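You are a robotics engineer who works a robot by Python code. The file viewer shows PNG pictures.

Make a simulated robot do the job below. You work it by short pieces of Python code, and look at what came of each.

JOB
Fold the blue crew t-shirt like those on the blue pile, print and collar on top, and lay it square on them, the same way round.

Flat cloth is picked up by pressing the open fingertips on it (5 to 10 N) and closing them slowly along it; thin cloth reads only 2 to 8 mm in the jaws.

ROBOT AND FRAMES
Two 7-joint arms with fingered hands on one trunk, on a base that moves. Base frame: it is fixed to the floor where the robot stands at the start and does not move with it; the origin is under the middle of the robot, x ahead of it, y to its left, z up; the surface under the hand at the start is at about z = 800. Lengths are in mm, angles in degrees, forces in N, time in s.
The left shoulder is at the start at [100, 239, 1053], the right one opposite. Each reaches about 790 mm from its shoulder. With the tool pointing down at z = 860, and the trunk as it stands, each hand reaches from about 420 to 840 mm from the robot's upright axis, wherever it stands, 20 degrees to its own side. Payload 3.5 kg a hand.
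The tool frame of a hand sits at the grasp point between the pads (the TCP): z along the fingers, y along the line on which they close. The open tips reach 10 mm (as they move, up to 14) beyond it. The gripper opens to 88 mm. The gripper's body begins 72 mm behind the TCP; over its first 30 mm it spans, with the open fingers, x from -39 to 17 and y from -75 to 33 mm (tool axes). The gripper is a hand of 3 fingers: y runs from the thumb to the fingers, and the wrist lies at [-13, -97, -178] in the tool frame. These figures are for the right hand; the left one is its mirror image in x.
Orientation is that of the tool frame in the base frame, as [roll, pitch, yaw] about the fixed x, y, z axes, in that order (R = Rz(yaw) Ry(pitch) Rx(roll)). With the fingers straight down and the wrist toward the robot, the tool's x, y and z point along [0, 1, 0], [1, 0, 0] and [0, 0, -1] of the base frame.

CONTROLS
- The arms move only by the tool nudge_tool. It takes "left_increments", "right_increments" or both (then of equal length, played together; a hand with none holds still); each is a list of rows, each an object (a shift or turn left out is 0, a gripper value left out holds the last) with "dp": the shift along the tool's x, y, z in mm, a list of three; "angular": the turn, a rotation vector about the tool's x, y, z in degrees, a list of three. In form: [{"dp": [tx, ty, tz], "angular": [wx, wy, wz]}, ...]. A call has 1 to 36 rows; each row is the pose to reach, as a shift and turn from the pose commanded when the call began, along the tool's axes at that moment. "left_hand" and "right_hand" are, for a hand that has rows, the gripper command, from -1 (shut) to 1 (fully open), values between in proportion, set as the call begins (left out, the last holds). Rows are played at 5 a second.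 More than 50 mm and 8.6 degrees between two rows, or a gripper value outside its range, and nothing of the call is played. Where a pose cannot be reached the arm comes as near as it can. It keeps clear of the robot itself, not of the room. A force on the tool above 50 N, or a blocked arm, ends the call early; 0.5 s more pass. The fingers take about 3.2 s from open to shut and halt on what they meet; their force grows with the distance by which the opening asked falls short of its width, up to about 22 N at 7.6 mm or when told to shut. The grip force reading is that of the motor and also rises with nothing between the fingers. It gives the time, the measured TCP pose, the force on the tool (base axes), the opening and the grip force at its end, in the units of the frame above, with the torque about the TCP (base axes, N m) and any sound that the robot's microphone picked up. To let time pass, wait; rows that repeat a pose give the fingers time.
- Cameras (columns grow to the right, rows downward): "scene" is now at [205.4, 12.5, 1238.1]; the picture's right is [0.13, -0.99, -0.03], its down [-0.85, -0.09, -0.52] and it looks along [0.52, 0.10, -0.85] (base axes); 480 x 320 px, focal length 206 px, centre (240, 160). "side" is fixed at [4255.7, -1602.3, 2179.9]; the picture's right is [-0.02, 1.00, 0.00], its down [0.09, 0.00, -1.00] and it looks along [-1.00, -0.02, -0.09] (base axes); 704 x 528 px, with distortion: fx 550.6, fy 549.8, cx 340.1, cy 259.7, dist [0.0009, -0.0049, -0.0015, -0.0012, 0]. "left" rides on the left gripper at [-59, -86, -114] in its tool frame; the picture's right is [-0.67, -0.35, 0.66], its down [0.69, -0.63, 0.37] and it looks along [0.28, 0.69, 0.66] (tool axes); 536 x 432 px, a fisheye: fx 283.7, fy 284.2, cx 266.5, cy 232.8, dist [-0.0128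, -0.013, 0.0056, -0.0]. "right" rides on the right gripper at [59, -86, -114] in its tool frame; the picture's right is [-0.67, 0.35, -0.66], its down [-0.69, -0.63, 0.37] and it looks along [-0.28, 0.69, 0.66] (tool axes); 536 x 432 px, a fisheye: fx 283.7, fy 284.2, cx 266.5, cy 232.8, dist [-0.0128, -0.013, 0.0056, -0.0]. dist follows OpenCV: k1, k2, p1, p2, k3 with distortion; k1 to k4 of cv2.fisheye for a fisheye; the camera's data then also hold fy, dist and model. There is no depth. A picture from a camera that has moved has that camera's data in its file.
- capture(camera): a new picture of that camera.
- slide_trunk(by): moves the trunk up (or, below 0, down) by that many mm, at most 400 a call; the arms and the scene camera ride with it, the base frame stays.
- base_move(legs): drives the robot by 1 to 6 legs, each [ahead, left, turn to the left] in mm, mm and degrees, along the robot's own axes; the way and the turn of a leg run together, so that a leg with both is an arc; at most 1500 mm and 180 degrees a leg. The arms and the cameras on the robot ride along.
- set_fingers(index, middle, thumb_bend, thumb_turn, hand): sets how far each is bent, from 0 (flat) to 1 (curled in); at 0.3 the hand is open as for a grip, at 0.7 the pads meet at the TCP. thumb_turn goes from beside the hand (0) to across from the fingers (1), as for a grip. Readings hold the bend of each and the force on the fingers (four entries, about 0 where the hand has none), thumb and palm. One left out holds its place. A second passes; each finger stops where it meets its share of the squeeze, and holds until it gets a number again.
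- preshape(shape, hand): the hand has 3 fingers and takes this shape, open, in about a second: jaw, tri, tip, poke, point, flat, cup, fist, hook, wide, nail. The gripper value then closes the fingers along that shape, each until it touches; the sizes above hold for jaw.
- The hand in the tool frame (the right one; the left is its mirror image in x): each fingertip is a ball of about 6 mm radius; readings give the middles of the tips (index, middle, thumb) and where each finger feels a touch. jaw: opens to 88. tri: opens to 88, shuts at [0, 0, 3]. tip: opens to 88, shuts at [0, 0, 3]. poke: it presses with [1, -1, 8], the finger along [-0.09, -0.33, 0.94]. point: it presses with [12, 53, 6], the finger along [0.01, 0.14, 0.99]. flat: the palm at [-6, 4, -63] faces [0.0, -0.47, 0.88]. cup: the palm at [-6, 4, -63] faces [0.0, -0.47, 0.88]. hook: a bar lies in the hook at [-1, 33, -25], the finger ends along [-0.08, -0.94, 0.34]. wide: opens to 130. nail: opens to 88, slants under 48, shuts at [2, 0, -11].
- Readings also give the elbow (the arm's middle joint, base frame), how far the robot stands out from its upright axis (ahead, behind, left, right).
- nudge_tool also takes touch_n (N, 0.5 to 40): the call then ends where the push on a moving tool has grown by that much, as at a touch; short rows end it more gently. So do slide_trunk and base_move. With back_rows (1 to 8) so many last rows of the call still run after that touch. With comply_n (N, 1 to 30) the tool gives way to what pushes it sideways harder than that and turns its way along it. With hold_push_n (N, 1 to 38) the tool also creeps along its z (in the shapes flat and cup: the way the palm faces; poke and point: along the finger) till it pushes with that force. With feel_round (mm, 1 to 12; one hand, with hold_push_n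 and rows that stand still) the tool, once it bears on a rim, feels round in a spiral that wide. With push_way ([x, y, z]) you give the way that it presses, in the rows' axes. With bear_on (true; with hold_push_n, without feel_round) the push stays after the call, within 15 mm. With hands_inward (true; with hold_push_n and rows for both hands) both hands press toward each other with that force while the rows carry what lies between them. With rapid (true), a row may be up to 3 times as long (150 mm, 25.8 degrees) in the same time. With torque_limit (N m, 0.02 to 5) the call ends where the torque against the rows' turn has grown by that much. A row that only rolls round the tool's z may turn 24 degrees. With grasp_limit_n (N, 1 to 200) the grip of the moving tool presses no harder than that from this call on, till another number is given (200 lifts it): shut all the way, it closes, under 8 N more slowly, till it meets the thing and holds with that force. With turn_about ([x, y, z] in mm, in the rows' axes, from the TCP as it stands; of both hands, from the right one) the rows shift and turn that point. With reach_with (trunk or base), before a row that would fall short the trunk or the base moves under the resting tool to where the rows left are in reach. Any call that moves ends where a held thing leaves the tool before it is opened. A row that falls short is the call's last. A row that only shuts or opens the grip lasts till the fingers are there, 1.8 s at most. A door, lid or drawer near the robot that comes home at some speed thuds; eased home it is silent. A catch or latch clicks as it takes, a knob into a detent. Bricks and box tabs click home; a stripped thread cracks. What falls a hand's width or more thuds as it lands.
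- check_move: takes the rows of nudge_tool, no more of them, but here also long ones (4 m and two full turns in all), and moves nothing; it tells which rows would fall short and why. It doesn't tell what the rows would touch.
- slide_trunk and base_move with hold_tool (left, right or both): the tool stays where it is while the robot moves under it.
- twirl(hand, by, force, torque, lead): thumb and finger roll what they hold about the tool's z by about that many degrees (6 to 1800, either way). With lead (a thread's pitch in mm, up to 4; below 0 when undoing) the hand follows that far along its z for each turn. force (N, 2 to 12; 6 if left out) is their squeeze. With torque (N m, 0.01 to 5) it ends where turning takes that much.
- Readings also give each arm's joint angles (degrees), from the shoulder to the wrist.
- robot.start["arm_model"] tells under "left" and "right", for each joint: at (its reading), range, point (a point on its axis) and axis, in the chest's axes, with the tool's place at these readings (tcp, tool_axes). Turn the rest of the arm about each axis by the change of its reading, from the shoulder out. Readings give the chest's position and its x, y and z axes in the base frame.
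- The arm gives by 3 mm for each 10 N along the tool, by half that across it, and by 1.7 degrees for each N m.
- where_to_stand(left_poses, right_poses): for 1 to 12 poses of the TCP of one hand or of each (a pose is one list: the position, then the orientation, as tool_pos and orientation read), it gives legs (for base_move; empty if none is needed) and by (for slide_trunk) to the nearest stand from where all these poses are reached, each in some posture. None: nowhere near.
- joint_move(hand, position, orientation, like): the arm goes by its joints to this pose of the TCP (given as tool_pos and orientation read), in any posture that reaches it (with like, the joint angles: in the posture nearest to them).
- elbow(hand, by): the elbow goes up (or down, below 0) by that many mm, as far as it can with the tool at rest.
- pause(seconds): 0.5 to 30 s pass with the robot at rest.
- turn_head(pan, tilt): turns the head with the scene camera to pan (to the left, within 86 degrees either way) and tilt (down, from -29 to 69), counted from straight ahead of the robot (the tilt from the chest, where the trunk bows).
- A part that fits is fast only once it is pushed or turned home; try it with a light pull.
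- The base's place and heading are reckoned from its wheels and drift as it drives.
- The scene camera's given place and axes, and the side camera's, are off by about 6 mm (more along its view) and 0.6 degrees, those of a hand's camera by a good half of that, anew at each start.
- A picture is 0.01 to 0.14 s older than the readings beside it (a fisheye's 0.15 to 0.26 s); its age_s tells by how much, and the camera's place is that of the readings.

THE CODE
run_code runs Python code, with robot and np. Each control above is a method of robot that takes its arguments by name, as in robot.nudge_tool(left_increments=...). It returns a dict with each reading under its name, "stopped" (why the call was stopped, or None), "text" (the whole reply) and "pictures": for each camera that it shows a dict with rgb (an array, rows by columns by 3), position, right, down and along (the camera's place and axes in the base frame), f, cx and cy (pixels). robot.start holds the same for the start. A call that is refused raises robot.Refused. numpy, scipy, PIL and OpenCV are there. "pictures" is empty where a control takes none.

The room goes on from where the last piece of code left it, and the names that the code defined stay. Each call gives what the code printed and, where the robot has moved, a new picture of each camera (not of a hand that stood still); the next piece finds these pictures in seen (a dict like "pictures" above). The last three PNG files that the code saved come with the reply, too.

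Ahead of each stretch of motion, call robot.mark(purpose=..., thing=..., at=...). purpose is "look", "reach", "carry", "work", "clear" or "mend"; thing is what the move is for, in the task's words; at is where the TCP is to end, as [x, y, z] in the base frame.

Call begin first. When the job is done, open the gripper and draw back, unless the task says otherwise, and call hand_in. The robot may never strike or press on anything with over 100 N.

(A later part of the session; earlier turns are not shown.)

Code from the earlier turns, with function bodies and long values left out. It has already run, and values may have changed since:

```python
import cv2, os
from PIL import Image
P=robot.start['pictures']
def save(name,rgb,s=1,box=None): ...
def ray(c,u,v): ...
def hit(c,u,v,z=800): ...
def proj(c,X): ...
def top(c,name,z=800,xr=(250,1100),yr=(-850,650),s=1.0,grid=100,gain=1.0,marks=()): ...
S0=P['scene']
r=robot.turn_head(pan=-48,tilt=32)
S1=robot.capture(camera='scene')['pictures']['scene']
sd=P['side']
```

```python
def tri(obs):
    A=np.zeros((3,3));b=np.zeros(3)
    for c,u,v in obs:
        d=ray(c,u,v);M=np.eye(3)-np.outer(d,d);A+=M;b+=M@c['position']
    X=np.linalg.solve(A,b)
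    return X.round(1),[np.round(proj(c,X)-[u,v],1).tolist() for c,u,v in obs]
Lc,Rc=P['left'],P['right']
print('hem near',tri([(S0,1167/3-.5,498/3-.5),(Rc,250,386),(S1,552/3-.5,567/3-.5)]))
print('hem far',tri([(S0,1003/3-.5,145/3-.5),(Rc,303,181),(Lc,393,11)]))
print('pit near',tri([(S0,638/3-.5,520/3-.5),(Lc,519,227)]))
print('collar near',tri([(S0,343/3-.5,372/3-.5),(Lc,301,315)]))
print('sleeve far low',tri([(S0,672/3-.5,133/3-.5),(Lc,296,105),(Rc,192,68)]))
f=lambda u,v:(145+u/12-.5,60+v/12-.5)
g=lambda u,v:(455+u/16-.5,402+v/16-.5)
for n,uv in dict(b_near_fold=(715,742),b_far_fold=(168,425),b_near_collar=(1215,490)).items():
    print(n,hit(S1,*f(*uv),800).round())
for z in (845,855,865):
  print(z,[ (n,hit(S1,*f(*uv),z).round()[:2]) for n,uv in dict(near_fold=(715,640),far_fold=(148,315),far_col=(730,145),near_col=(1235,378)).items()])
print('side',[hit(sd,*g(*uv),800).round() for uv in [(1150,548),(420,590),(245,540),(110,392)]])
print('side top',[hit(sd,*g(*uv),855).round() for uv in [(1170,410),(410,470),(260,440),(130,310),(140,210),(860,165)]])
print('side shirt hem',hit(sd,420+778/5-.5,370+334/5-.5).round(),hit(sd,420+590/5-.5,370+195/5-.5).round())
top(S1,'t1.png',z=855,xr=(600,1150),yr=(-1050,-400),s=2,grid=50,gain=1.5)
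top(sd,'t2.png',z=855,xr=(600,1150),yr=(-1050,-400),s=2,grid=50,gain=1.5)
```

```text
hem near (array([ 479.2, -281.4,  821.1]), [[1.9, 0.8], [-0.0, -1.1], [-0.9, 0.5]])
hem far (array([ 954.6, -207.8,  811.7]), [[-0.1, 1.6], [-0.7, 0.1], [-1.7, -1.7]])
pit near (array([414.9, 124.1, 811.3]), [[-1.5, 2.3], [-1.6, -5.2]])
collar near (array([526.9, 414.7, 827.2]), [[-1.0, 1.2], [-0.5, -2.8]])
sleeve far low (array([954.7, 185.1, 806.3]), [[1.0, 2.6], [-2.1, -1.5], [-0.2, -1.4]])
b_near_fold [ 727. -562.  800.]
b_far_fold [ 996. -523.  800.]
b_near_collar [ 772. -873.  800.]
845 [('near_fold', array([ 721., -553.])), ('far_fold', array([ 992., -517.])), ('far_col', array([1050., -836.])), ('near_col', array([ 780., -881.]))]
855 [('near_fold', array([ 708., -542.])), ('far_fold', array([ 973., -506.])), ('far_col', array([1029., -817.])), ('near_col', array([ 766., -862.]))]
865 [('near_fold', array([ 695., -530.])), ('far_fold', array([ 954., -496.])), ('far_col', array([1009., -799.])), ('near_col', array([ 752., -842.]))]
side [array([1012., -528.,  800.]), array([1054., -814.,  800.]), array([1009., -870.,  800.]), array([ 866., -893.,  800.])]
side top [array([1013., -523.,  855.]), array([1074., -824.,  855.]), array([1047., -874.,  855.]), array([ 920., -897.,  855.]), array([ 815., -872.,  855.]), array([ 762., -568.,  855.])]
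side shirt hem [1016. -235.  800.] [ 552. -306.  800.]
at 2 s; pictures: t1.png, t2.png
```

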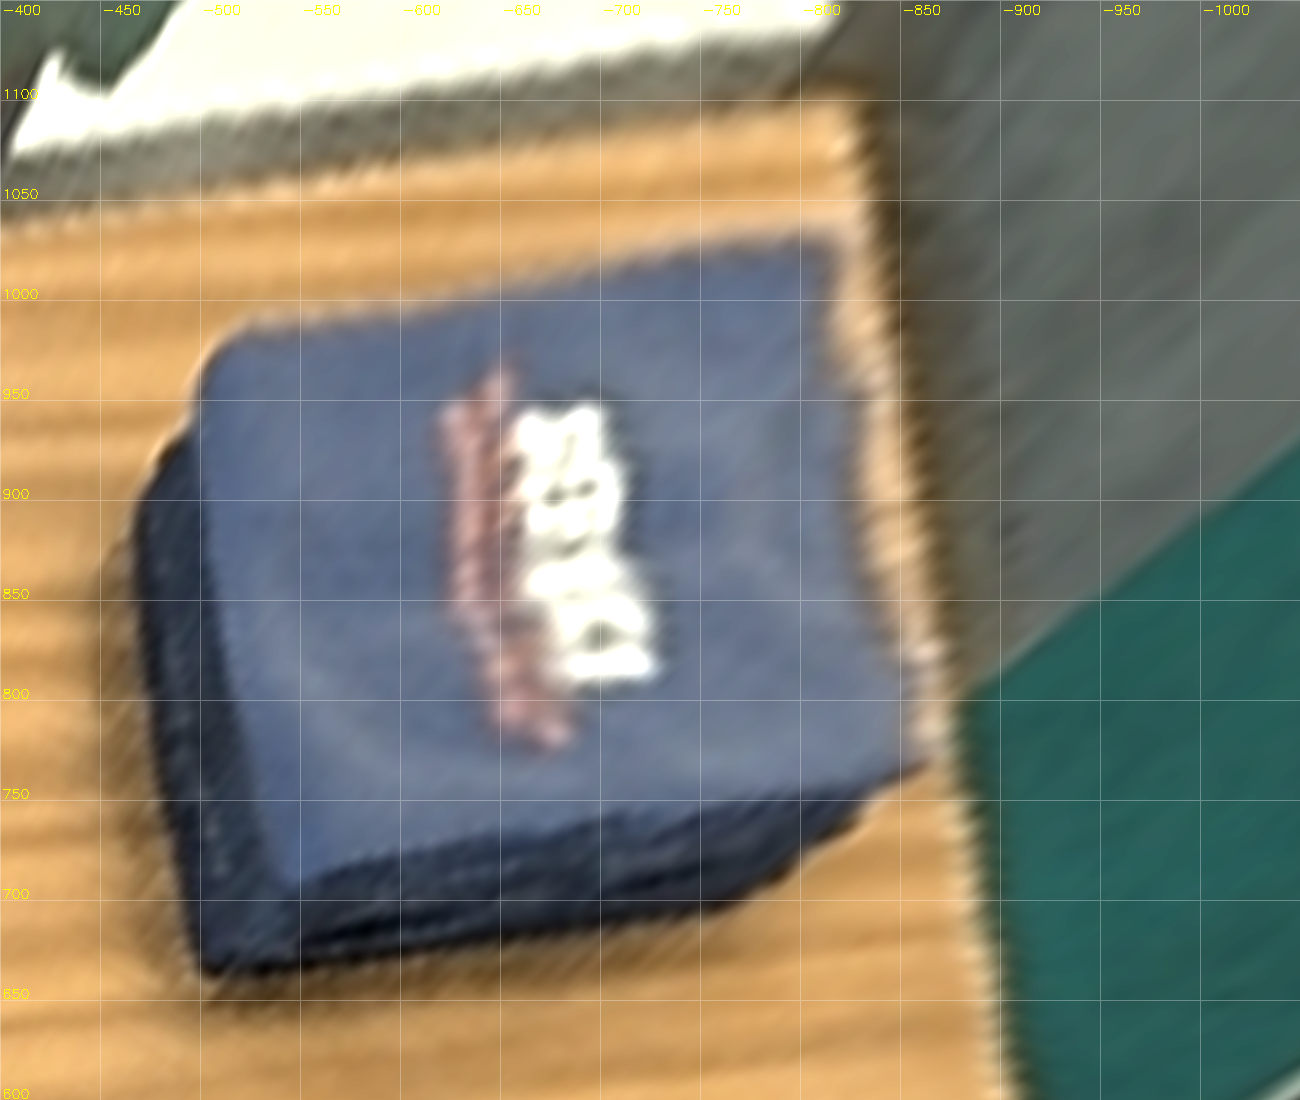

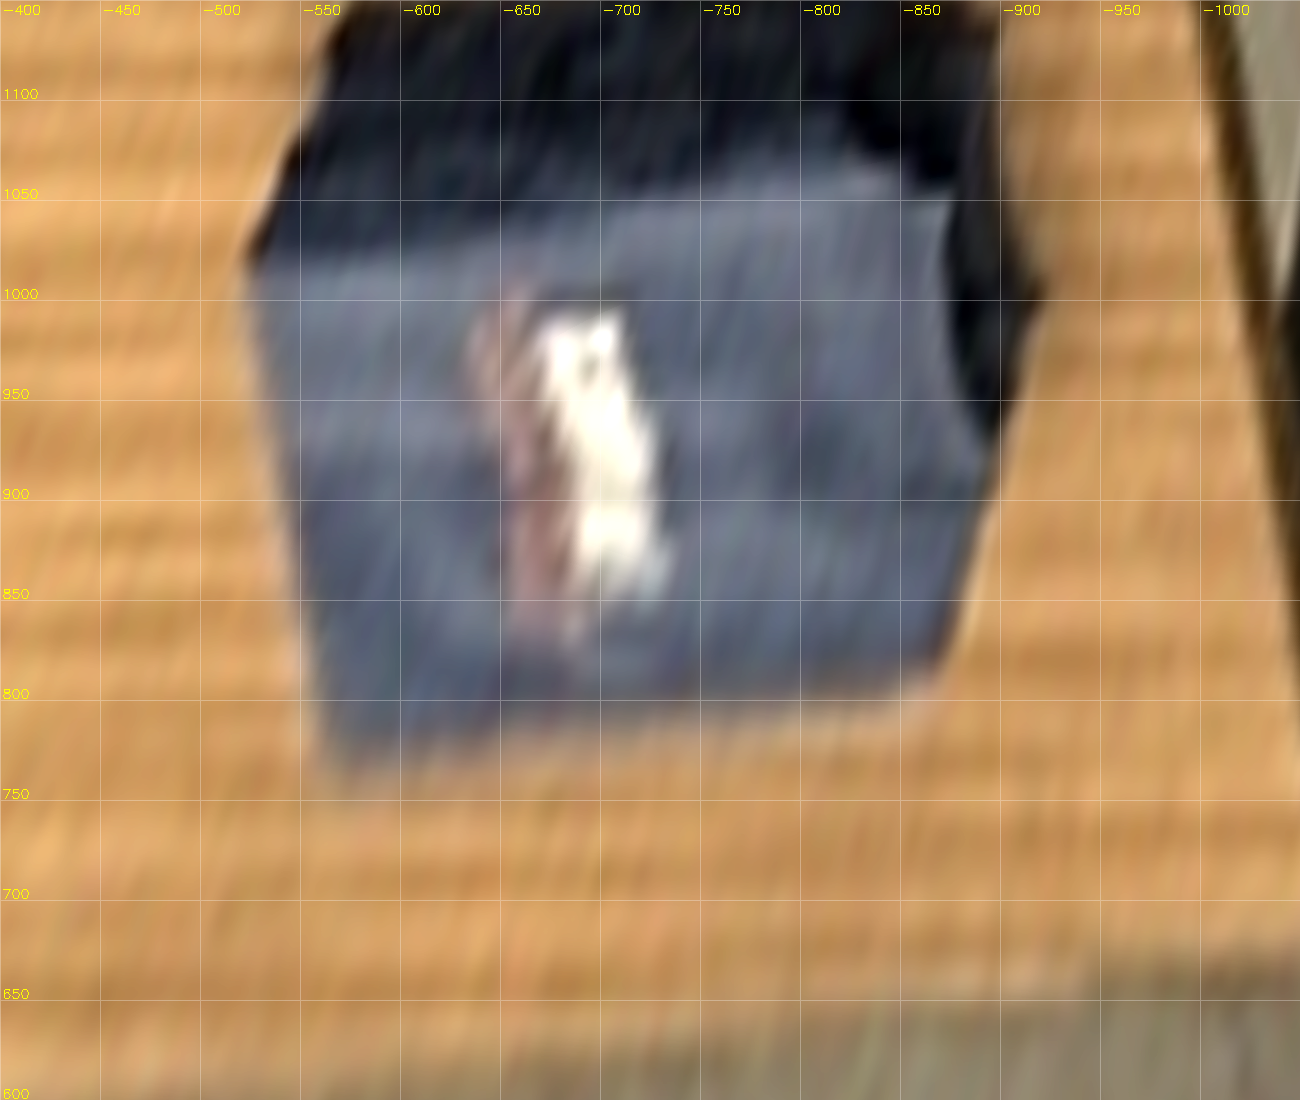

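```python
from scipy.spatial.transform import Rotation as Rot
TH=np.radians(9.1)
D=np.array([np.cos(TH),np.sin(TH),0]); Sx=np.array([-np.sin(TH),np.cos(TH),0]); Z=np.array([0,0,1.])
def ds(p): p=np.asarray(p,float); return np.array([p@D,p@Sx,p[2]])
def W(d,s,z): return d*D+s*Sx+z*Z
pts=dict(hemN=(1167,498),hemF=(1003,145),pitN=(638,520),pitF=(657,160),slNlow=(660,573),slNtip=(460,695),slFlow=(672,133),slFtip=(578,106),shN=(367,490),shF=(470,186),colN=(343,372),colF=(387,262))
for z in (800,810):
    print(z,{k:ds(hit(S0,u/3-.5,v/3-.5,z)).round()[:2].tolist() for k,(u,v) in pts.items()})
print('edge',[ds(hit(S0,u/3-.5,v/3-.5,800)).round() for u,v in [(0,716),(700,689),(1439,667)]])
print('body',tri([(S0,635/3,825/3),(sd,420+800/5,370+122/5)]), [hit(S0,700/3,830/3,z).round() for z in (500,600,700,750,800)])
def Rtool(yaw=0,tilt=0,roll=0):
    # yaw about vertical (table axes); tilt>0: fingers point along the tool's +y (away from the wrist); roll about the closing line
    R0=np.stack([Sx,D,-Z],1)
    return Rot.from_euler('z',yaw,degrees=True).as_matrix()@R0@Rot.from_euler('y',roll,degrees=True).as_matrix()@Rot.from_euler('x',-tilt,degrees=True).as_matrix()
def pose(p,R): return list(np.round(p,1))+list(np.round(Rot.from_matrix(R).as_euler('xyz',degrees=True),1))
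for dl in (900,950,1000,1030):
  for t in (0,20):
    r=robot.where_to_stand(left_poses=[[float(a) for a in pose(W(dl,130,808),Rtool(0,t))]],right_poses=[[float(a) for a in pose(W(905,-345,808),Rtool(0,t))]])
    print(dl,t,r['text'])
```

```text
800 {'hemN': [442.0, -367.0], 'hemF': [939.0, -368.0], 'pitN': [441.0, 56.0], 'pitF': [943.0, 54.0], 'slNlow': [395.0, 37.0], 'slNtip': [309.0, 174.0], 'slFlow': [1002.0, 37.0], 'slFtip': [1078.0, 165.0], 'shN': [481.0, 287.0], 'shF': [908.0, 280.0], 'colN': [615.0, 348.0], 'colF': [774.0, 346.0]}
810 {'hemN': [437.0, -359.0], 'hemF': [923.0, -360.0], 'pitN': [436.0, 54.0], 'pitF': [926.0, 53.0], 'slNlow': [390.0, 35.0], 'slNtip': [306.0, 170.0], 'slFlow': [983.0, 35.0], 'slFtip': [1058.0, 161.0], 'shN': [474.0, 280.0], 'shF': [892.0, 273.0], 'colN': [606.0, 339.0], 'colF': [761.0, 338.0]}
edge [array([306., 499., 800.]), array([307.,   7., 800.]), array([ 304., -494.,  800.])]
body (array([221.8, 102.3, 787. ]), [[-8.4, -5.2], [-2.8, 0.1]]) [array([226.,  61., 500.]), array([223.,  55., 600.]), array([220.,  48., 700.]), array([219.,  45., 750.]), array([217.,  42., 800.])]
900 0 legs: [[225.0, -150.0, 0.0]]
by: 0.0
900 20 legs: [[225.0, -150.0, 0.0], [0.0, 0.0, 15.0]]
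by: 0.0
950 0 legs: [[225.0, -150.0, 0.0]]
by: 0.0
950 20 legs: [[225.0, -150.0, 0.0]]
by: 0.0
1000 0 legs: None
by: None
1000 20 legs: [[225.0, -150.0, 0.0]]
by: 0.0
1030 0 legs: None
by: None
1030 20 legs: None
by: None
at 2 s; pictures: scene, side
```

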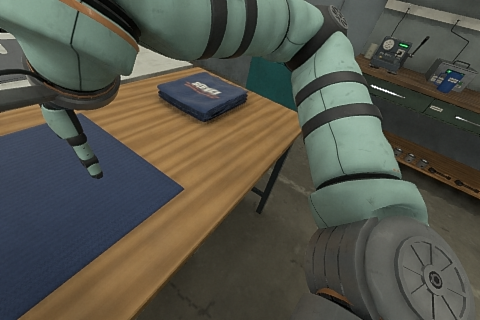

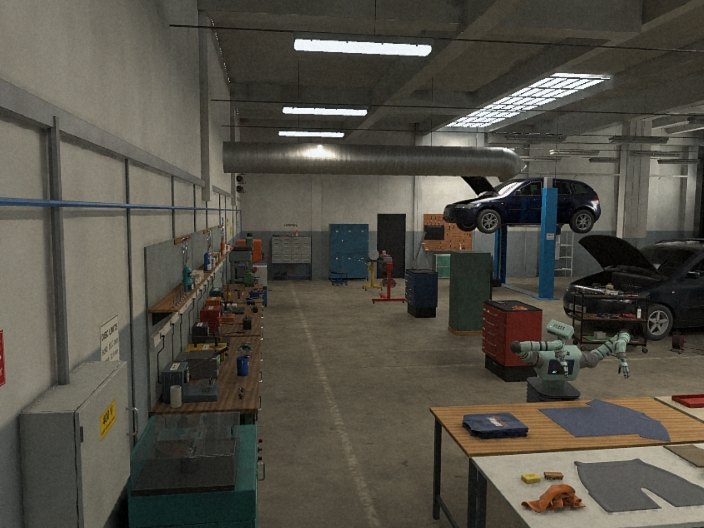

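```python
save('a.png',sd['rgb'],9,(500,315,650,425))
for uv in [(420+800/5,370+122/5),(420+720/5,370+140/5),(420+537/5,370+42/5)]:
    d=ray(sd,*uv);p=sd['position']
    print([ (p+d*(x-p[0])/d[0]).round().tolist() for x in (-240,0,150,220)])
print(hit(sd,420+878/5-.5,370+146/5-.5,803))
save('b.png',np.clip(P['right']['rgb']*2.0,0,255).astype(np.uint8),3,(0,280,200,432))
```

```text
[[-240.0, 320.0, 628.0], [0.0, 218.0, 711.0], [150.0, 153.0, 763.0], [220.0, 124.0, 787.0]]
[[-240.0, 189.0, 597.0], [0.0, 93.0, 681.0], [150.0, 33.0, 734.0], [220.0, 5.0, 759.0]]
[[-240.0, -121.0, 764.0], [0.0, -201.0, 840.0], [150.0, -250.0, 887.0], [220.0, -273.0, 909.0]]
[357.89524568 174.69046285 803.        ]
at 2 s; pictures: a.png, b.png
```

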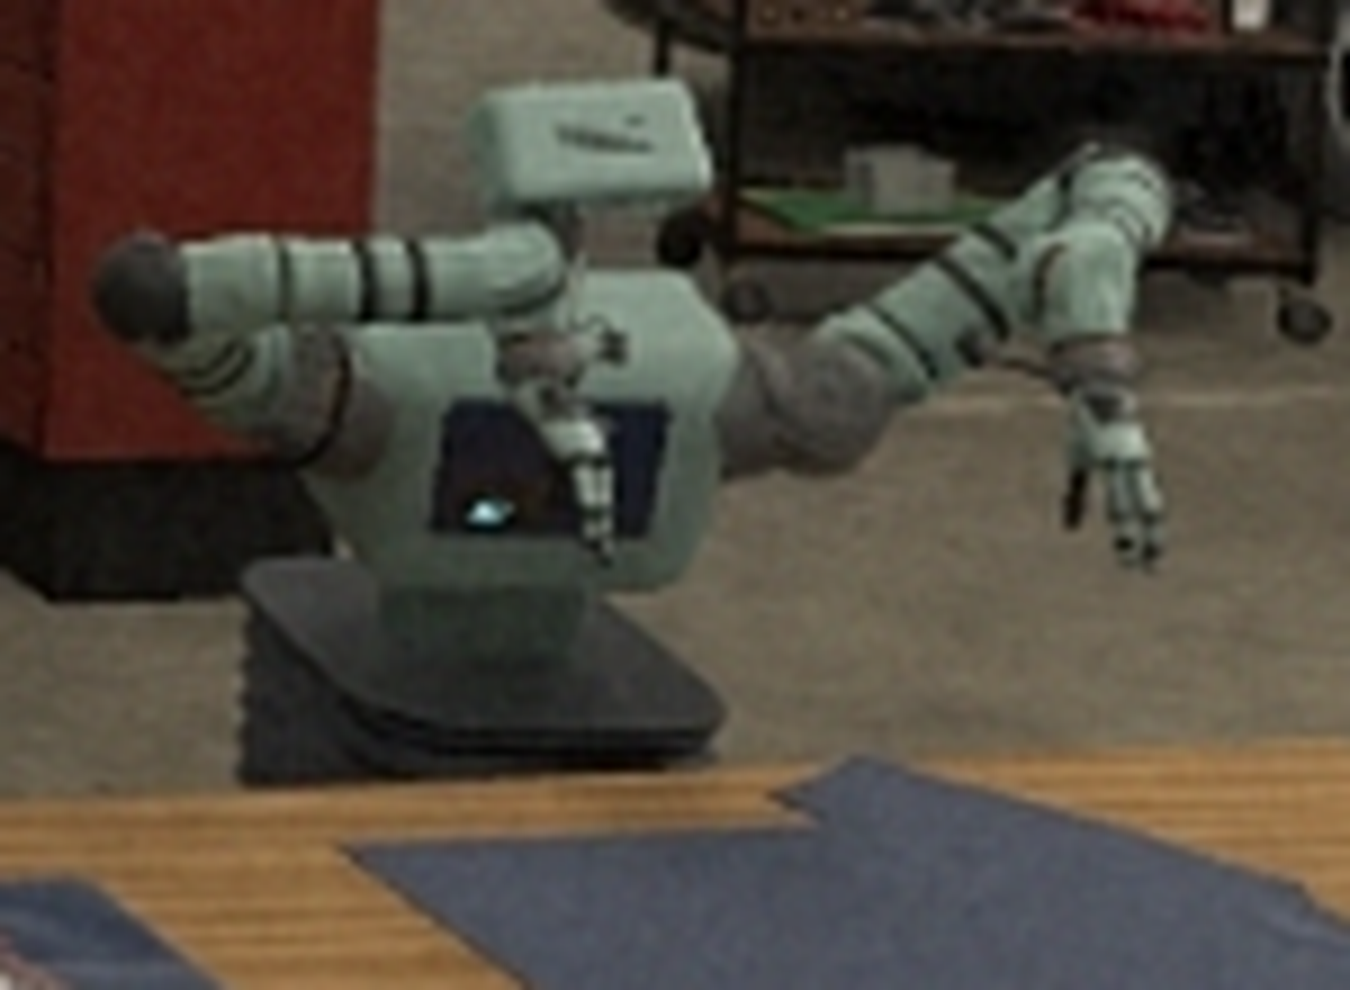

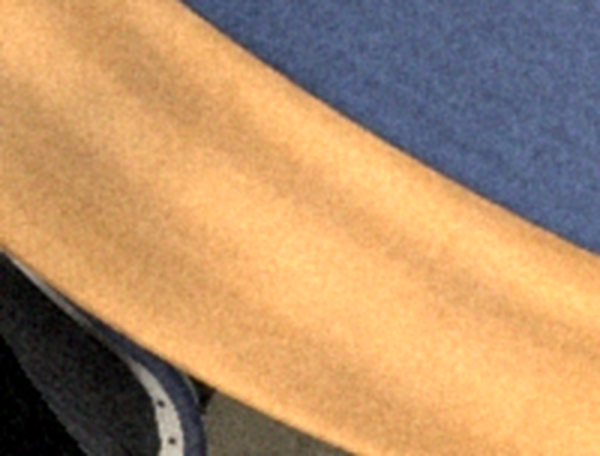

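```python
st=dict(robot.start)
def upd(r):
    for k,v in r.items():
        if k not in('pictures','text'): st[k]=v
    return r
def cur(h):
    return np.array(st[h+'_tool_pos'],float),Rot.from_euler('xyz',st[h+'_orientation'],degrees=True).as_matrix()
def rows_of(h,poses,ref=None):
    p0,R0=ref if ref is not None else cur(h)
    return [dict(dp=[float(a) for a in R0.T@(p-p0)],angular=[float(a) for a in Rot.from_matrix(R0.T@R).as_rotvec(degrees=True)]) for p,R in poses]
upd(robot.turn_head.__self__.start if False else {})
st.update({'left_tool_pos':[433.2,319.4,1037.0],'right_tool_pos':[455.1,-102.9,1043.7]})
def asif(poses,bd,bs,head):
    # poses as they would look from the present stand if the base stood at (bd,bs) with this heading
    x,y,h=st['robot x, y, heading']
    Rb=Rot.from_euler('z',h-head,degrees=True).as_matrix()
    return [(Rb@(p-W(bd,bs,0))+[x,y,0],Rb@R) for p,R in poses]
Lp=[(W(355,158,860),Rtool()),(W(355,158,808),Rtool()),(W(430,158,920),Rtool()),(W(555,158,970),Rtool()),(W(680,158,920),Rtool()),(W(745,158,820),Rtool())]
Rp=[(W(470,-340,860),Rtool()),(W(470,-340,808),Rtool()),(W(500,-340,860),Rtool()),(W(555,-340,880),Rtool()),(W(610,-340,860),Rtool()),(W(640,-340,820),Rtool())]
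for bd,bs in [(0,0),(0,-110),(40,-110),(-50,-110),(0,-170)]:
    r=robot.check_move(left_increments=rows_of('left',asif(Lp,bd,bs,9.1)),right_increments=rows_of('right',asif(Rp,bd,bs,9.1)))
    print(bd,bs,r['text'])
print(r.keys())
```

```text
0 0 left hand would fall short: row 1, 2, 3, 5, 6 (row 1: joint 4 at its end (1 is at the shoulder); short by 134.0 mm and 0.0 degrees; another posture of the arm reaches the last pose; with reach_with the robot looks for a place from which the rows are in reach)
left fingertips at the last pose, as now bent (base frame): [[789.0, 160.0, 820.0], [790.0, 174.0, 819.0], [690.0, 164.0, 821.0]]
right fingertips at the last pose, as now bent (base frame): [[687.0, -328.0, 819.0], [688.0, -342.0, 818.0], [588.0, -334.0, 820.0]]
0 -110 left hand would fall short: row 1, 2, 3, 5, 6 (row 1: joint 2, 4 at its end (1 is at the shoulder); short by 119.0 mm and 0.0 degrees; another posture of the arm reaches the last pose; with reach_with the robot looks for a place from which the rows are in reach)
left fingertips at the last pose, as now bent (base frame): [[788.0, 270.0, 820.0], [789.0, 284.0, 819.0], [689.0, 274.0, 821.0]]
right fingertips at the last pose, as now bent (base frame): [[687.0, -218.0, 820.0], [688.0, -232.0, 818.0], [588.0, -224.0, 820.0]]
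40 -110 left hand would fall short: row 1, 2, 3, 6 (row 1: joint 2, 4 at its end (1 is at the shoulder); short by 150.0 mm and 0.0 degrees; another posture of the arm reaches the last pose; with reach_with the robot looks for a place from which the rows are in reach)
right hand would fall short: row 1, 2 (row 1: joint 4, 5 at its end (1 is at the shoulder); short by 54.0 mm and 0.0 degrees; another posture of the arm reaches the last pose; with reach_with the robot looks for a place from which the rows are in reach)
left fingertips at the last pose, as now bent (base frame): [[748.0, 270.0, 820.0], [749.0, 284.0, 819.0], [649.0, 274.0, 821.0]]
right fingertips at the last pose, as now bent (base frame): [[647.0, -218.0, 819.0], [648.0, -232.0, 818.0], [548.0, -224.0, 820.0]]
-50 -110 left hand would fall short: row 1, 2, 5, 6 (row 1: joint 4 at its end (1 is at the shoulder); short by 68.0 mm and 0.0 degrees; another posture of the arm reaches the last pose; with reach_with the robot looks for a place from which the rows are in reach)
left fingertips at the last pose, as now bent (base frame): [[838.0, 270.0, 820.0], [839.0, 284.0, 819.0], [739.0, 275.0, 821.0]]
right fingertips at the last pose, as now bent (base frame): [[737.0, -218.0, 820.0], [738.0, -232.0, 819.0], [638.0, -223.0, 820.0]]
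0 -170 left hand would fall short: row 1, 2, 3, 5, 6 (row 1: joint 2, 4 at its end (1 is at the shoulder); short by 103.0 mm and 0.0 degrees; another posture of the arm reaches the last pose; with reach_with the robot looks for a place from which the rows are in reach)
left fingertips at the last pose, as now bent (base frame): [[788.0, 330.0, 820.0], [789.0, 344.0, 819.0], [689.0, 334.0, 821.0]]
right fingertips at the last pose, as now bent (base frame): [[686.0, -158.0, 820.0], [687.0, -172.0, 819.0], [587.0, -164.0, 820.0]]
dict_keys(['stopped', 'text', 'left hand would fall short', 'left fingertips at the last pose, as now bent (base frame)', 'right fingertips at the last pose, as now bent (base frame)', 'pictures'])
at 2 s; pictures: scene, side
```

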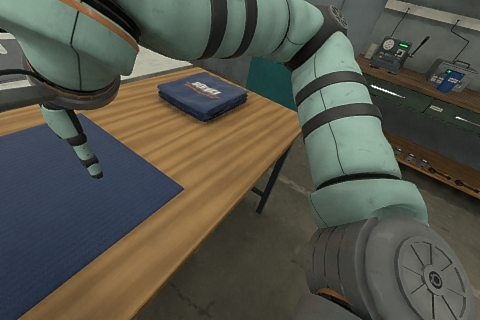

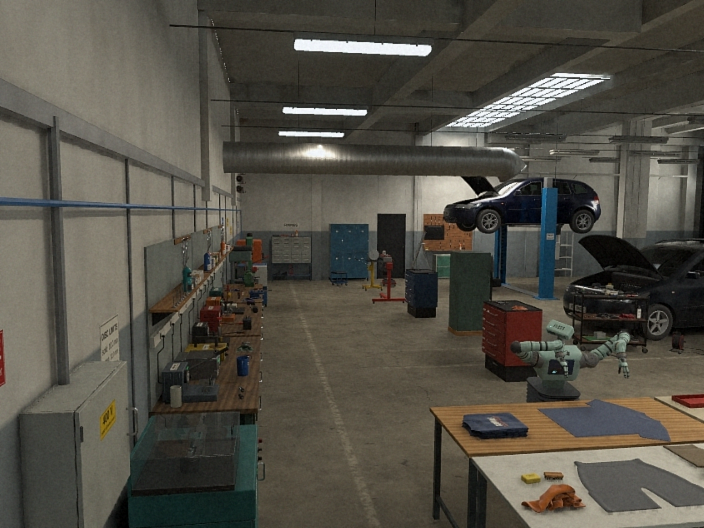

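```python
AM=robot.start['arm_model']
def rodr(a,t):
    K=np.array([[0,-a[2],a[1]],[a[2],0,-a[0]],[-a[1],a[0],0]]);return np.eye(3)+np.sin(t)*K+(1-np.cos(t))*K@K
MOD={}
for h in ('left','right'):
    m=AM[h];ax=np.array(m['axis']);ax/=np.linalg.norm(ax,axis=1)[:,None]
    U,_,Vt=np.linalg.svd(np.array(m['tool_axes']).T)
    MOD[h]=dict(q0=np.array(m['at']),pt=np.array(m['point']),ax=ax,tcp=np.array(m['tcp']),R=U@Vt,lo=np.array(m['range'])[:,0],hi=np.array(m['range'])[:,1])
def fk(h,q):
    m=MOD[h];R=np.eye(3);t=np.zeros(3);pts=[];axs=[]
    for i in range(7):
        pts.append(R@m['pt'][i]+t);axs.append(R@m['ax'][i])
        Ri=rodr(m['ax'][i],np.radians(q[i]-m['q0'][i]))
        t=R@(m['pt'][i]-Ri@m['pt'][i])+t;R=R@Ri
    return R@m['tcp']+t,R@m['R'],np.array(pts),np.array(axs)
def ik(h,p,R,q,it=60,center=0.0):
    m=MOD[h];q=np.array(q,float);mid=(m['lo']+m['hi'])/2;half=(m['hi']-m['lo'])/2
    for k in range(it):
        pp,RR,pts,axs=fk(h,q)
        e=np.r_[p-pp,200*Rot.from_matrix(R@RR.T).as_rotvec()]
        J=np.vstack([np.cross(axs,pp-pts).T,200*axs.T])
        n=np.linalg.norm(e)
        if n<0.3 and (center==0 or k>8): break
        if n>60:e*=60/n
        w=np.ones(7)
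        for _ in range(3):
            Jw=J*w;Ji=Jw.T@np.linalg.inv(Jw@Jw.T+100*np.eye(6))
            dq=Ji@e
            if center and k<8:
                g=-center*((q-mid)/half)**7*w; dq+=g-Ji@(Jw@g)
            qn=q+np.degrees(dq);bad=((qn<m['lo']+1)|(qn>m['hi']-1))&(w>0)
            if not bad.any():break
            w[bad]=0
        q=np.clip(q+np.degrees(dq),m['lo']+1,m['hi']-1)
    pp,RR,pts,axs=fk(h,q)
    return q,np.linalg.norm(p-pp),np.degrees(np.linalg.norm(Rot.from_matrix(R@RR.T).as_rotvec())),pts
def chest(bd,bs,head,pitch=14.74,lift=0):
    Rb=Rot.from_euler('z',head,degrees=True).as_matrix()
    Rp=Rot.from_euler('y',pitch,degrees=True).as_matrix()
    piv=np.array([51.9-305*.2544,-2.6,1060-305*.9671+lift])
    return W(bd,bs,0)+Rb@(piv+Rp@[0,0,305.]),Rb@Rp
def interp(poses,step=40,astep=8):
    out=[]
    for (p0,R0),(p1,R1) in zip(poses[:-1],poses[1:]):
        rv=Rot.from_matrix(R0.T@R1).as_rotvec()
        n=int(max(1,np.ceil(np.linalg.norm(p1-p0)/step),np.ceil(np.degrees(np.linalg.norm(rv))/astep)))
        for k in range(1,n+1): out.append((p0+(p1-p0)*k/n,R0@Rot.from_rotvec(rv*k/n).as_matrix()))
    return out
def track(h,poses,ch,q=None,verbose=True):
    c,Rc_=ch;q=np.array(st[h+'_joint angles'] if q is None else q,float)
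    p,R,_,_=fk(h,q);last=(c+Rc_@p,Rc_@R);res=[]
    for ps in poses:
        for pp,RR in interp([last,ps],60,15):
            q,e,a,pts=ik(h,Rc_.T@(pp-c),Rc_.T@RR,q,30,0.15)
        last=ps;res.append((q.copy(),e,a,c+Rc_@pts[3]))
        if verbose: print('   ',h,ds(ps[0]).round(),q.round(),'err',round(e),round(a),'elbow',ds(c+Rc_@pts[3]).round())
    return res
for h in ('left','right'):
    p,R,pts,axs=fk(h,MOD[h]['q0']);c,Rc_=chest(-2,3.7,0.3);print(c+Rc_@p)
    p,R,pts,axs=fk(h,np.zeros(7));print(pts.round(),axs.round(2),p.round(),R.round(2))
for bd in (0,-60,-120):
    print(bd);track('left',Lp,chest(bd,-110,9.1));track('right',Rp,chest(bd,-110,9.1))
```

```text
[ 428.03931958  320.99607187 1040.06843646]
[[  36.  172.    1.]
 [  36.  240.    1.]
 [  37.  240.  -90.]
 [  66.  240. -300.]
 [  38.  240. -392.]
 [  38.  240. -586.]
 [  38.  240. -641.]] [[ 0.   -0.96 -0.3 ]
 [ 1.    0.    0.  ]
 [-0.   -0.    1.  ]
 [ 0.   -1.   -0.  ]
 [-0.   -0.    1.  ]
 [-0.   -0.87  0.5 ]
 [-0.   -0.    1.  ]] [   9.  228. -787.] [[-0.   0.8 -0.6]
 [ 1.   0.   0. ]
 [ 0.  -0.6 -0.8]]
[ 452.174847   -100.78333703 1045.98422422]
[[  36. -174.    0.]
 [  36. -241.    0.]
 [  37. -241.  -90.]
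 [  66. -241. -301.]
 [  38. -241. -392.]
 [  38. -241. -587.]
 [  39. -241. -642.]] [[-0.   -0.96  0.29]
 [-1.   -0.   -0.  ]
 [ 0.    0.   -1.  ]
 [ 0.   -1.   -0.  ]
 [ 0.    0.   -1.  ]
 [ 0.   -0.87 -0.5 ]
 [ 0.    0.   -1.  ]] [   9. -228. -787.] [[-0.   0.8 -0.6]
 [ 1.   0.   0. ]
 [ 0.  -0.6 -0.8]]
0
    left [355. 158. 860.] [-61. 114.  65. 140.  81. -62.  88.] err 34 9 elbow [ 156.  402. 1153.]
    left [355. 158. 808.] [-61. 121.  50. 140.  55. -54. 104.] err 30 7 elbow [ 188.  390. 1151.]
    left [430. 158. 920.] [-44. 116.  61. 138.  86. -69.  93.] err 0 0 elbow [ 165.  393. 1168.]
    left [555. 158. 970.] [-37. 135.  54. 107. 103. -57.  72.] err 0 0 elbow [ 231.  334. 1214.]
    left [680. 158. 920.] [-61. 146.  68.  83.  98. -44.  58.] err 26 5 elbow [ 293.  305. 1167.]
    left [745. 158. 820.] [-61. 146.  54.  86.  75. -22.  72.] err 107 12 elbow [ 292.  309. 1161.]
    right [ 470. -340.  860.] [  99.   87.  -92.  138. -152.   76. -114.] err 0 0 elbow [ 263. -601. 1131.]
    right [ 470. -340.  808.] [  92.   83.  -95.  136. -162.   74. -107.] err 0 0 elbow [ 279. -597. 1104.]
    right [ 500. -340.  860.] [ 101.   84.  -93.  132. -148.   73. -115.] err 0 0 elbow [ 276. -593. 1132.]
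    right [ 555. -340.  880.] [ 105.   79.  -94.  119. -139.   68. -123.] err 0 0 elbow [ 296. -576. 1140.]
    right [ 610. -340.  860.] [ 104.   72.  -97.  105. -135.   61. -125.] err 0 0 elbow [ 326. -551. 1129.]
    right [ 640. -340.  820.] [ 101.   66.  -99.   96. -134.   55. -124.] err 0 0 elbow [ 348. -532. 1109.]
-60
    left [355. 158. 860.] [-26. 125.  28. 143.  64. -56. 108.] err 0 0 elbow [ 127.  372. 1196.]
    left [355. 158. 808.] [-43. 132.  32. 139.  45. -54. 124.] err 0 0 elbow [ 167.  354. 1188.]
    left [430. 158. 920.] [-23. 132.  35. 126.  87. -51.  88.] err 0 0 elbow [ 143.  347. 1222.]
    left [555. 158. 970.] [-42. 145.  55.  91. 110. -51.  61.] err 0 0 elbow [ 210.  299. 1214.]
    left [680. 158. 920.] [-63. 145.  69.  80.  94. -36.  55.] err 68 12 elbow [ 231.  311. 1160.]
    left [745. 158. 820.] [-63. 145.  57.  83.  72. -20.  71.] err 153 16 elbow [ 230.  314. 1155.]
    right [ 470. -340.  860.] [ 101.   81.  -93.  125. -145.   70. -118.] err 0 0 elbow [ 229. -584. 1129.]
    right [ 470. -340.  808.] [  96.   77.  -96.  123. -154.   66. -111.] err 0 0 elbow [ 242. -579. 1106.]
    right [ 500. -340.  860.] [ 105.   78.  -97.  118. -141.   65. -119.] err 0 0 elbow [ 244. -571. 1135.]
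    right [ 555. -340.  880.] [ 108.   72.  -98.  104. -131.   61. -128.] err 0 0 elbow [ 265. -548. 1142.]
    right [ 610. -340.  860.] [ 107.   63. -100.   88. -124.   55. -133.] err 0 0 elbow [ 295. -517. 1127.]
    right [ 640. -340.  820.] [ 103.   56. -102.   77. -121.   48. -135.] err 0 0 elbow [ 315. -493. 1102.]
-120
    left [355. 158. 860.] [-32. 135.  32. 129.  66. -45. 104.] err 0 0 elbow [ 105.  338. 1215.]
    left [355. 158. 808.] [-47. 139.  37. 126.  50. -45. 116.] err 0 0 elbow [ 134.  332. 1189.]
    left [430. 158. 920.] [-35. 139.  43. 111.  92. -46.  79.] err 0 0 elbow [ 121.  322. 1219.]
    left [555. 158. 970.] [-53. 146.  65.  81. 108. -49.  54.] err 21 5 elbow [ 166.  299. 1190.]
    left [680. 158. 920.] [-53. 146.  54.  80.  94. -25.  56.] err 122 17 elbow [ 166.  302. 1186.]
    left [745. 158. 820.] [-53. 146.  46.  84.  68. -15.  78.] err 215 18 elbow [ 165.  305. 1182.]
    right [ 470. -340.  860.] [ 104.   74.  -96.  110. -138.   63. -123.] err 0 0 elbow [ 197. -560. 1131.]
    right [ 470. -340.  808.] [  99.   71.  -99.  109. -144.   59. -116.] err 0 0 elbow [ 208. -554. 1108.]
    right [ 500. -340.  860.] [ 108.   70. -101.  103. -132.   58. -124.] err 0 0 elbow [ 212. -542. 1138.]
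    right [ 555. -340.  880.] [ 110.   63. -102.   87. -120.   55. -136.] err 0 0 elbow [ 234. -513. 1141.]
    right [ 610. -340.  860.] [ 107.   53. -102.   67. -110.   50. -147.] err 0 0 elbow [ 263. -472. 1114.]
    right [ 640. -340.  820.] [ 101.   44. -101.   50. -103.   46. -155.] err 0 0 elbow [ 280. -438. 1076.]
at 2 s; pictures: none, as the robot has not moved
```

```python
import time
def margin(h,q):
    m=MOD[h];return np.minimum(q-m['lo'],m['hi']-q).min()
seeds={'A':[100,80,-93,120,-140,70,-118],'B':[80,70,-80,110,80,-70,90],'C':[60,50,-60,110,-150,80,-90],'D':[50,50,-50,110,60,-90,100]}
def evalp(h,poses,ch,sd_,verbose=False):
    c,Rc_=ch
    q,e,a,_=ik(h,Rc_.T@(poses[0][0]-c),Rc_.T@poses[0][1],seeds[sd_],80,0.15)
    res=track(h,poses,ch,q,verbose)
    return round(max(r[1]+3*r[2] for r in res)),round(min(margin(h,r[0]) for r in res)),round(min(r[3][2] for r in res))
t0=time.time()
for bd,bs,hd,pitch,lift in [(0,-110,9.1,14.7,0),(0,-200,9.1,14.7,0),(-30,-200,9.1,14.7,0),(30,-110,9.1,0,60),(50,-110,9.1,0,120),(0,-200,20,14.7,0),(30,-200,20,14.7,0)]:
    ch=chest(bd,bs,hd,pitch,lift)
    print(bd,bs,hd,pitch,lift,'L',[evalp('left',Lp,ch,s) for s in 'AB'],'R',[evalp('right',Rp,ch,s) for s in 'A'])
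print(time.time()-t0)
```

```text
0 -110 9.1 14.7 0 L [(117, 3, 1086), (142, 1, 1149)] R [(0, 2, 1108)]
0 -200 9.1 14.7 0 L [(47, 2, 1086), (157, 1, 1103)] R [(0, 2, 1127)]
-30 -200 9.1 14.7 0 L [(47, 1, 1058), (0, 1, 871)] R [(0, 6, 1119)]
30 -110 9.1 0 60 L [(210, 2, 1090), (20, 1, 879)] R [(14, 5, 1144)]
50 -110 9.1 0 120 L [(122, 1, 1117), (20, 2, 1102)] R [(116, 2, 1168)]
0 -200 20 14.7 0 L [(72, 1, 1052), (11, 2, 1021)] R [(53, 5, 1135)]
30 -200 20 14.7 0 L [(71, 4, 1079), (196, 2, 1127)] R [(72, 1, 1153)]
1.1863927841186523
at 2 s; pictures: none, as the robot has not moved
```

```python
rng=np.random.default_rng(0)
def sols(h,ps,ch,n=60):
    c,Rc_=ch;m=MOD[h];out=[]
    for i in range(n):
        q=rng.uniform(m['lo'],m['hi'])
        q,e,a,pts=ik(h,Rc_.T@(ps[0]-c),Rc_.T@ps[1],q,80,0)
        if e<1 and a<0.5:
            out.append((q,ds(c+Rc_@pts[3])))
    return out
ch=chest(-20,-170,9.1)
for ps in (Lp[1],Lp[3],(W(745,158,820),Rtool(0,15))):
    print(ds(ps[0]).round())
    o=sols('left',ps,ch,150)
    o.sort(key=lambda t:(t[0][5]>0,t[0][0]))
    lastq=None
    for q,el in o:
        if lastq is None or np.abs(q-lastq).max()>18: print('  ',q.round(),el.round(),round(margin('left',q)));lastq=q
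```

```text
[355. 158. 808.]
   [-64. 107.  50. 142.  46. -53.  98.] [  98.  354. 1139.] 2
   [ -64.  107.   50.  142. -161.   53. -110.] [  98.  354. 1139.] 2
[555. 158. 970.]
   [-65. 128.  84.  98. 102. -65.  60.] [ 205.  306. 1164.] 1
   [-46. 130.  61.  99. 106. -57.  58.] [ 203.  295. 1191.] 17
   [-30. 135.  40. 100. 111. -47.  54.] [ 201.  276. 1222.] 12
   [-19. 144.  22. 100. 120. -36.  46.] [ 202.  243. 1256.] 3
   [  55.   50.    4.  106.   97. -137.   74.] [285. 258. 936.] 27
   [  57.   38.   14.  106.   98. -155.   78.] [306. 210. 907.] 9
   [  58.   73.  -16.  106.   98. -106.   70.] [ 247.  318. 1020.] 38
   [ 75.  88. -45. 107.  99. -84.  67.] [ 225.  331. 1099.] 37
   [  80.   -1.   52.  108.   42. -160.   28.] [359.   0. 938.] 4
   [  91.   -8.   66.  108.   15. -142.    2.] [363. -41. 979.] 15
   [ 97.  92. -73. 108. 100. -72.  65.] [ 216.  326. 1142.] 36
   [  97.  -10.   74.  108.    2. -133.  -10.] [ 362.  -60. 1006.] 13
   [ 113.  -12.   93.  108.  -20. -114.  -31.] [ 357.  -87. 1071.] 11
   [ 132.   91. -116.  108.  100.  -58.   62.] [ 211.  309. 1194.] 31
   [ 147.   87. -136.  107.  101.  -50.   60.] [ 210.  293. 1224.] 11
   [147.   5. 137. 107. -63. -65. -66.] [ 314.  -57. 1248.] 10
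   [ 152.   85. -144.  107.  102.  -46.   59.] [ 210.  284. 1238.] 3
   [153.  12. 145. 107. -71. -54. -70.] [ 301.  -32. 1278.] 2
   [ 153.   84. -145.  107.  102.  -45.   59.] [ 210.  282. 1241.] 2
   [153.  13. 146. 107. -72. -53. -71.] [ 299.  -28. 1281.] 1
   [ -52.  129.   69.   99. -108.   60. -154.] [ 203.  300. 1181.] 14
   [ -22.  140.   29.  100.  -85.   41. -151.] [ 201.  258. 1242.] 7
   [ 56.  43.  10. 106. 160. 146. 138.] [296. 233. 918.] 4
   [ 58.  35.  16. 106. 139. 159. 119.] [310. 198. 903.] 5
   [  66.   82.  -31.  107. -136.   93. -167.] [ 232.  329. 1067.] 5
   [ 79.  -1.  51. 108.  80. 163.  65.] [359.   6. 935.] 1
   [  81.   90.  -53.  108. -126.   80. -160.] [ 221.  330. 1113.] 12
   [ 100.   93.  -77.  108. -120.   71. -155.] [ 216.  325. 1147.] 17
   [ 118.   93. -100.  108. -115.   64. -151.] [ 212.  317. 1174.] 21
   [123. -10. 106. 108.  85. 101.  75.] [ 349.  -94. 1120.] 13
   [ 139.   90. -126.  108. -109.   55. -147.] [ 210.  303. 1208.] 21
   [145.   3. 134. 107.  83.  69.  79.] [ 318.  -65. 1235.] 13
   [ 151.   86. -142.  107. -103.   47. -145.] [ 210.  287. 1234.] 5
   [153.  12. 145. 107.  80.  54.  81.] [ 300.  -31. 1279.] 2
[745. 158. 820.]
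   [ 61.  33.  -3.  60.  45. -65.  22.] [324. 176. 907.] 56
   [ 63.  20.  21.  60.  31. -71.   8.] [333. 120. 890.] 43
   [ 63.  43. -22.  60.  53. -58.  31.] [322. 208. 934.] 58
   [ 64.  17.  25.  60.  29. -71.   6.] [335. 109. 890.] 40
   [ 68.  50. -38.  61.  60. -51.  38.] [324. 228. 964.] 59
   [ 71.   8.  47.  61.  15. -72.  -8.] [348.  61. 903.] 31
   [ 73.  54. -53.  61.  64. -45.  43.] [327. 237. 991.] 59
   [ 74.   5.  55.  61.  10. -71. -14.] [353.  44. 913.] 28
   [ 81.  58. -72.  61.  68. -37.  49.] [ 333.  240. 1025.] 59
   [ 86.   0.  82.  61.  -6. -66. -32.] [369.   8. 956.] 23
   [ 96.   0. 103.  61. -18. -60. -46.] [ 379.   -4. 1000.] 23
   [  97.   59. -103.   61.   72.  -23.   59.] [ 345.  225. 1077.] 44
   [ 99.   1. 108.  61. -21. -58. -49.] [ 382.   -4. 1010.] 24
   [  99.   58. -109.   61.   73.  -20.   62.] [ 348.  220. 1085.] 38
   [101.   2. 112.  61. -23. -56. -52.] [ 383.   -4. 1019.] 25
   [ 104.   56. -119.   61.   73.  -16.   66.] [ 353.  210. 1098.] 28
   [106.   5. 125.  61. -31. -51. -61.] [ 388.    2. 1049.] 22
   [ 109.   53. -131.   61.   71.  -10.   74.] [ 360.  194. 1113.] 16
   [111.  10. 138.  61. -39. -44. -70.] [ 391.   14. 1076.] 9
   [ 113.   49. -144.   60.   42.   -4.  110.] [ 367.  171. 1127.] 3
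   [113.  13. 145.  60. -43. -41. -75.] [ 392.   23. 1089.] 2
   [ 114.   48. -146.   60.   33.   -3.  120.] [ 368.  169. 1128.] 1
   [ 67.  13.  35.  60. 163.  72. 140.] [341.  86. 893.] 1
   [  67.   49.  -35.   60. -149.   52. -171.] [323. 225. 958.] 1
   [ 67.  13.  36.  60. 163.  72. 139.] [341.  85. 894.] 1
   [  67.   49.  -36.   60. -149.   52. -170.] [323. 226. 959.] 2
   [ 67.  12.  36.  60. 162.  72. 139.] [341.  84. 894.] 2
   [  67.   49.  -37.   61. -148.   52. -170.] [324. 227. 961.] 2
   [ 68.  10.  41.  61. 159.  72. 136.] [344.  73. 897.] 5
   [  71.   53.  -47.   61. -142.   47. -164.] [325. 234. 980.] 8
   [ 73.   5.  54.  61. 152.  71. 127.] [352.  47. 911.] 12
   [  78.   57.  -64.   61. -134.   40. -154.] [ 330.  240. 1011.] 18
   [ 80.   2.  70.  61. 144.  69. 119.] [362.  22. 935.] 20
   [  81.   58.  -71.   61. -131.   37. -150.] [ 332.  240. 1023.] 22
   [ 82.   1.  74.  61. 142.  68. 116.] [364.  17. 942.] 22
   [  84.   59.  -79.   61. -128.   34. -146.] [ 335.  238. 1037.] 26
   [ 86.   0.  81.  61. 138.  66. 113.] [368.   8. 956.] 23
   [  92.   59.  -95.   61. -122.   27. -138.] [ 341.  231. 1063.] 34
   [ 95.   0. 100.  61. 131.  61. 104.] [378.  -3. 994.] 23
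   [  96.   59. -102.   61. -120.   24. -133.] [ 345.  226. 1075.] 39
   [103.   3. 116.  61. 125.  54.  96.] [ 385.   -3. 1029.] 26
   [ 103.   57. -117.   61. -116.   17. -123.] [ 352.  212. 1096.] 30
   [104.   4. 120.  61. 124.  53.  95.] [ 3.860e+02 -1.000e+00  1.038e+03] 27
   [ 109.   53. -131.   61. -114.   10. -111.] [ 360.  193. 1114.] 16
   [111.   9. 137.  61. 118.  45.  87.] [ 391.   13. 1075.] 10
   [ 112.   50. -141.   61. -125.    5.  -90.] [ 365.  178. 1124.] 6
   [114.  13. 146.  60. 115.  40.  84.] [ 392.   24. 1091.] 1
   [ 114.   48. -146.   60. -149.    3.  -61.] [ 368.  169. 1128.] 1
at 2 s; pictures: none, as the robot has not moved
```

```python
for x in (780,820,860,900,940,980,1020):
  for t in (0,):
    R=Rot.from_euler('z',-9.1,degrees=True).as_matrix()@Rtool(0,t)
    r=robot.check_move(right_increments=rows_of('right',[(np.array([x,-240,808.]),R)]))
    print(x,t,r['text'].split('\n')[0])
print(robot.where_to_stand(left_poses=[[-900.,240.,808.,180.,0.,90.]])['text'])
print(robot.where_to_stand(left_poses=[[float(a) for a in pose(W(355,158,808),Rtool())],[float(a) for a in pose(W(555,158,970),Rtool())],[float(a) for a in pose(W(745,158,820),Rtool())]],right_poses=[[float(a) for a in pose(W(470,-340,808),Rtool())],[float(a) for a in pose(W(555,-340,880),Rtool())],[float(a) for a in pose(W(640,-340,820),Rtool())]])['text'])
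```

```text
780 0 every row is in reach
820 0 right hand would fall short: row 1 (row 1: joint 7 at its end (1 is at the shoulder); short by 43.0 mm and 0.0 degrees; the last pose is in reach with the trunk moved by -50.0 mm; with reach_with the robot looks for a place from which the rows are in reach)
860 0 right hand would fall short: row 1 (row 1: joint 7 at its end (1 is at the shoulder); short by 86.0 mm and 0.0 degrees; no clear posture reaches the last pose from here; it does with the base 200.0 mm ahead and 0.0 to the left; with reach_with the robot looks for a place from which the rows are in reach)
900 0 right hand would fall short: row 1 (row 1: joint 7 at its end (1 is at the shoulder); short by 130.0 mm and 0.0 degrees; no clear posture reaches the last pose from here; it does with the base 200.0 mm ahead and 0.0 to the left; with reach_with the robot looks for a place from which the rows are in reach)
940 0 right hand would fall short: row 1 (row 1: joint 7 at its end (1 is at the shoulder); short by 172.0 mm and 0.0 degrees; no clear posture reaches the last pose from here; it does with the base 200.0 mm ahead and 0.0 to the left; with reach_with the robot looks for a place from which the rows are in reach)
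980 0 right hand would fall short: row 1 (row 1: joint 7 at its end (1 is at the shoulder); short by 217.0 mm and 0.0 degrees; no clear posture reaches the last pose from here; it does with the base 300.0 mm ahead and 0.0 to the left; with reach_with the robot looks for a place from which the rows are in reach)
1020 0 right hand would fall short: row 1 (row 1: joint 7 at its end (1 is at the shoulder); short by 259.0 mm and 0.0 degrees; no clear posture reaches the last pose from here; it does with the base 300.0 mm ahead and 0.0 to the left; with reach_with the robot looks for a place from which the rows are in reach)
legs: [[-675.0, 0.0, 0.0]]
by: 0.0
legs: [[225.0, -300.0, 0.0]]
by: 0.0
at 2 s; pictures: scene, side
```

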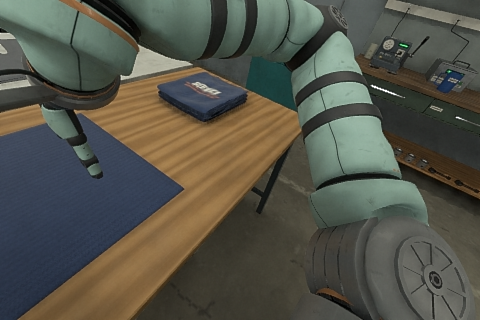

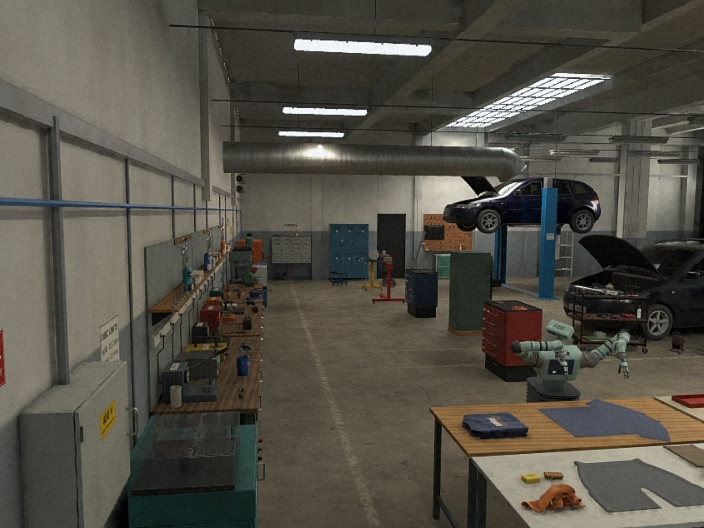

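```python
def fp(p,R): return [float(a) for a in pose(p,R)]
for z in (808,1350):
  for d in (850,900,950,1000,1050,1100,1150):
    r=robot.where_to_stand(left_poses=[fp(W(d,130,z),Rtool(0,0))])
    l=r['legs']
    print(z,d,l,r['by'],None if not l else round(float(np.array([l[0][0],l[0][1],0])@D)))
```

```text
808 850 [[150.0, 0.0, 0.0]] 0.0 148
808 900 [[150.0, 0.0, 0.0], [0.0, 0.0, -15.0]] 0.0 148
808 950 [[150.0, 75.0, 0.0], [0.0, 0.0, -30.0]] 0.0 160
808 1000 [[150.0, 75.0, 0.0], [0.0, 0.0, -30.0]] 0.0 160
808 1050 None None None
808 1100 None None None
808 1150 None None None
1350 850 [[75.0, -75.0, 0.0], [0.0, 0.0, -60.0]] 300.0 62
1350 900 [[75.0, -75.0, 0.0], [0.0, 0.0, -60.0]] 300.0 62
1350 950 None None None
1350 1000 None None None
1350 1050 None None None
1350 1100 None None None
1350 1150 None None None
at 2 s; pictures: scene, side
```

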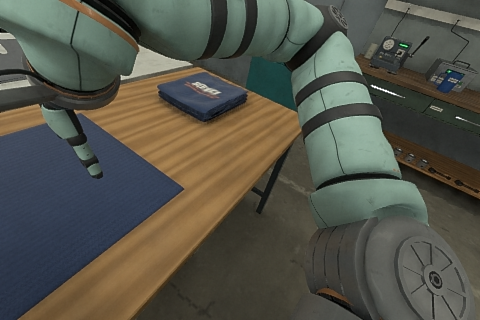

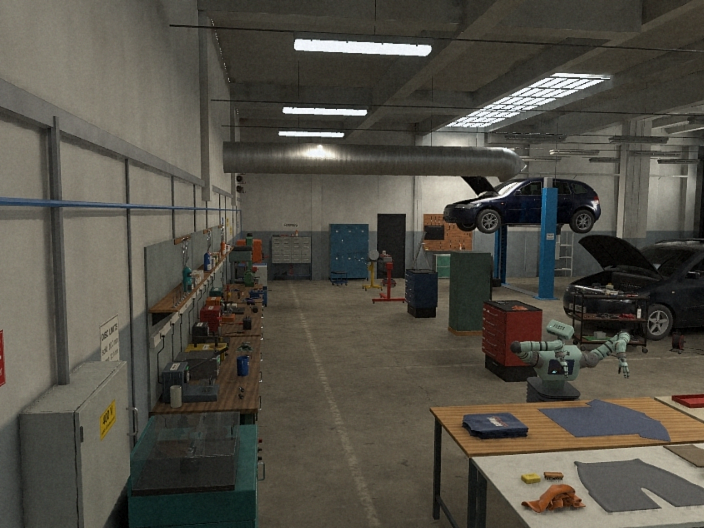

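```python
robot.mark(purpose='reach',thing='far side of the blue t-shirt',at=[float(a) for a in W(1020,140,808).round()])
r=upd(robot.slide_trunk(by=-80))
print(r['text'])
r=upd(robot.turn_head(pan=0,tilt=35))
sd2=robot.capture(camera='side')['pictures']['side']
save('a.png',sd2['rgb'],9,(500,315,650,425))
```

```text
clock: 3.2
left_tool_pos: [431.5, 319.5, 959.3]
left_orientation: [179.9, -0.1, 90.1]
left_ft_force: [1.3, -2.1, 0.1]
left_moment: [0.26, 0.2, 0.04]
left_gripper_width: 87.8
left_grasp_force: 0.0
left_shape: jaw
left_bend: [0.3, 0.3, 0.3, 0.97]
left_finger forces: [0.1, 0.1, 0.0, 0.1, 0.1, 0.1]
left_fingertips: [[-5.0, 49.6, 1.8], [8.6, 49.8, 3.4], [-0.3, -49.6, 0.9]]
left_joint angles: [66.4, 146.7, -25.9, 135.0, 135.1, -55.8, 49.9]
left_elbow: [65.0, 438.0, 1165.0]
right_tool_pos: [453.2, -102.8, 965.6]
right_orientation: [179.8, 0.2, 90.3]
right_ft_force: [1.4, -0.6, -0.4]
right_moment: [0.18, 0.24, 0.01]
right_gripper_width: 87.8
right_grasp_force: 0.1
right_shape: jaw
right_bend: [0.3, 0.3, 0.3, 0.97]
right_finger forces: [0.1, 0.1, 0.0, 0.1, 0.0, 0.0]
right_fingertips: [[5.6, 48.9, 1.9], [-8.8, 49.5, 3.1], [0.3, -50.0, 0.3]]
right_joint angles: [139.1, 71.5, -72.6, 132.9, -125.1, 112.4, -124.4]
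right_elbow: [347.0, -402.0, 1127.0]
trunk travel left (down, up): [-64.0, 391.0]
robot x, y, heading: [-2.5, 3.3, 0.3]
stands out: [520.0, 250.0, 510.0, 460.0]
chest position: [90.6, 0.4, 964.7]
chest axes: [[0.9201, -0.0002, -0.3916], [0.0, 1.0, -0.0004], [0.3916, 0.0004, 0.9201]]
head pan, tilt: [-48.1, 32.0]
at 5 s; pictures: scene, right, left, side, a.png
```

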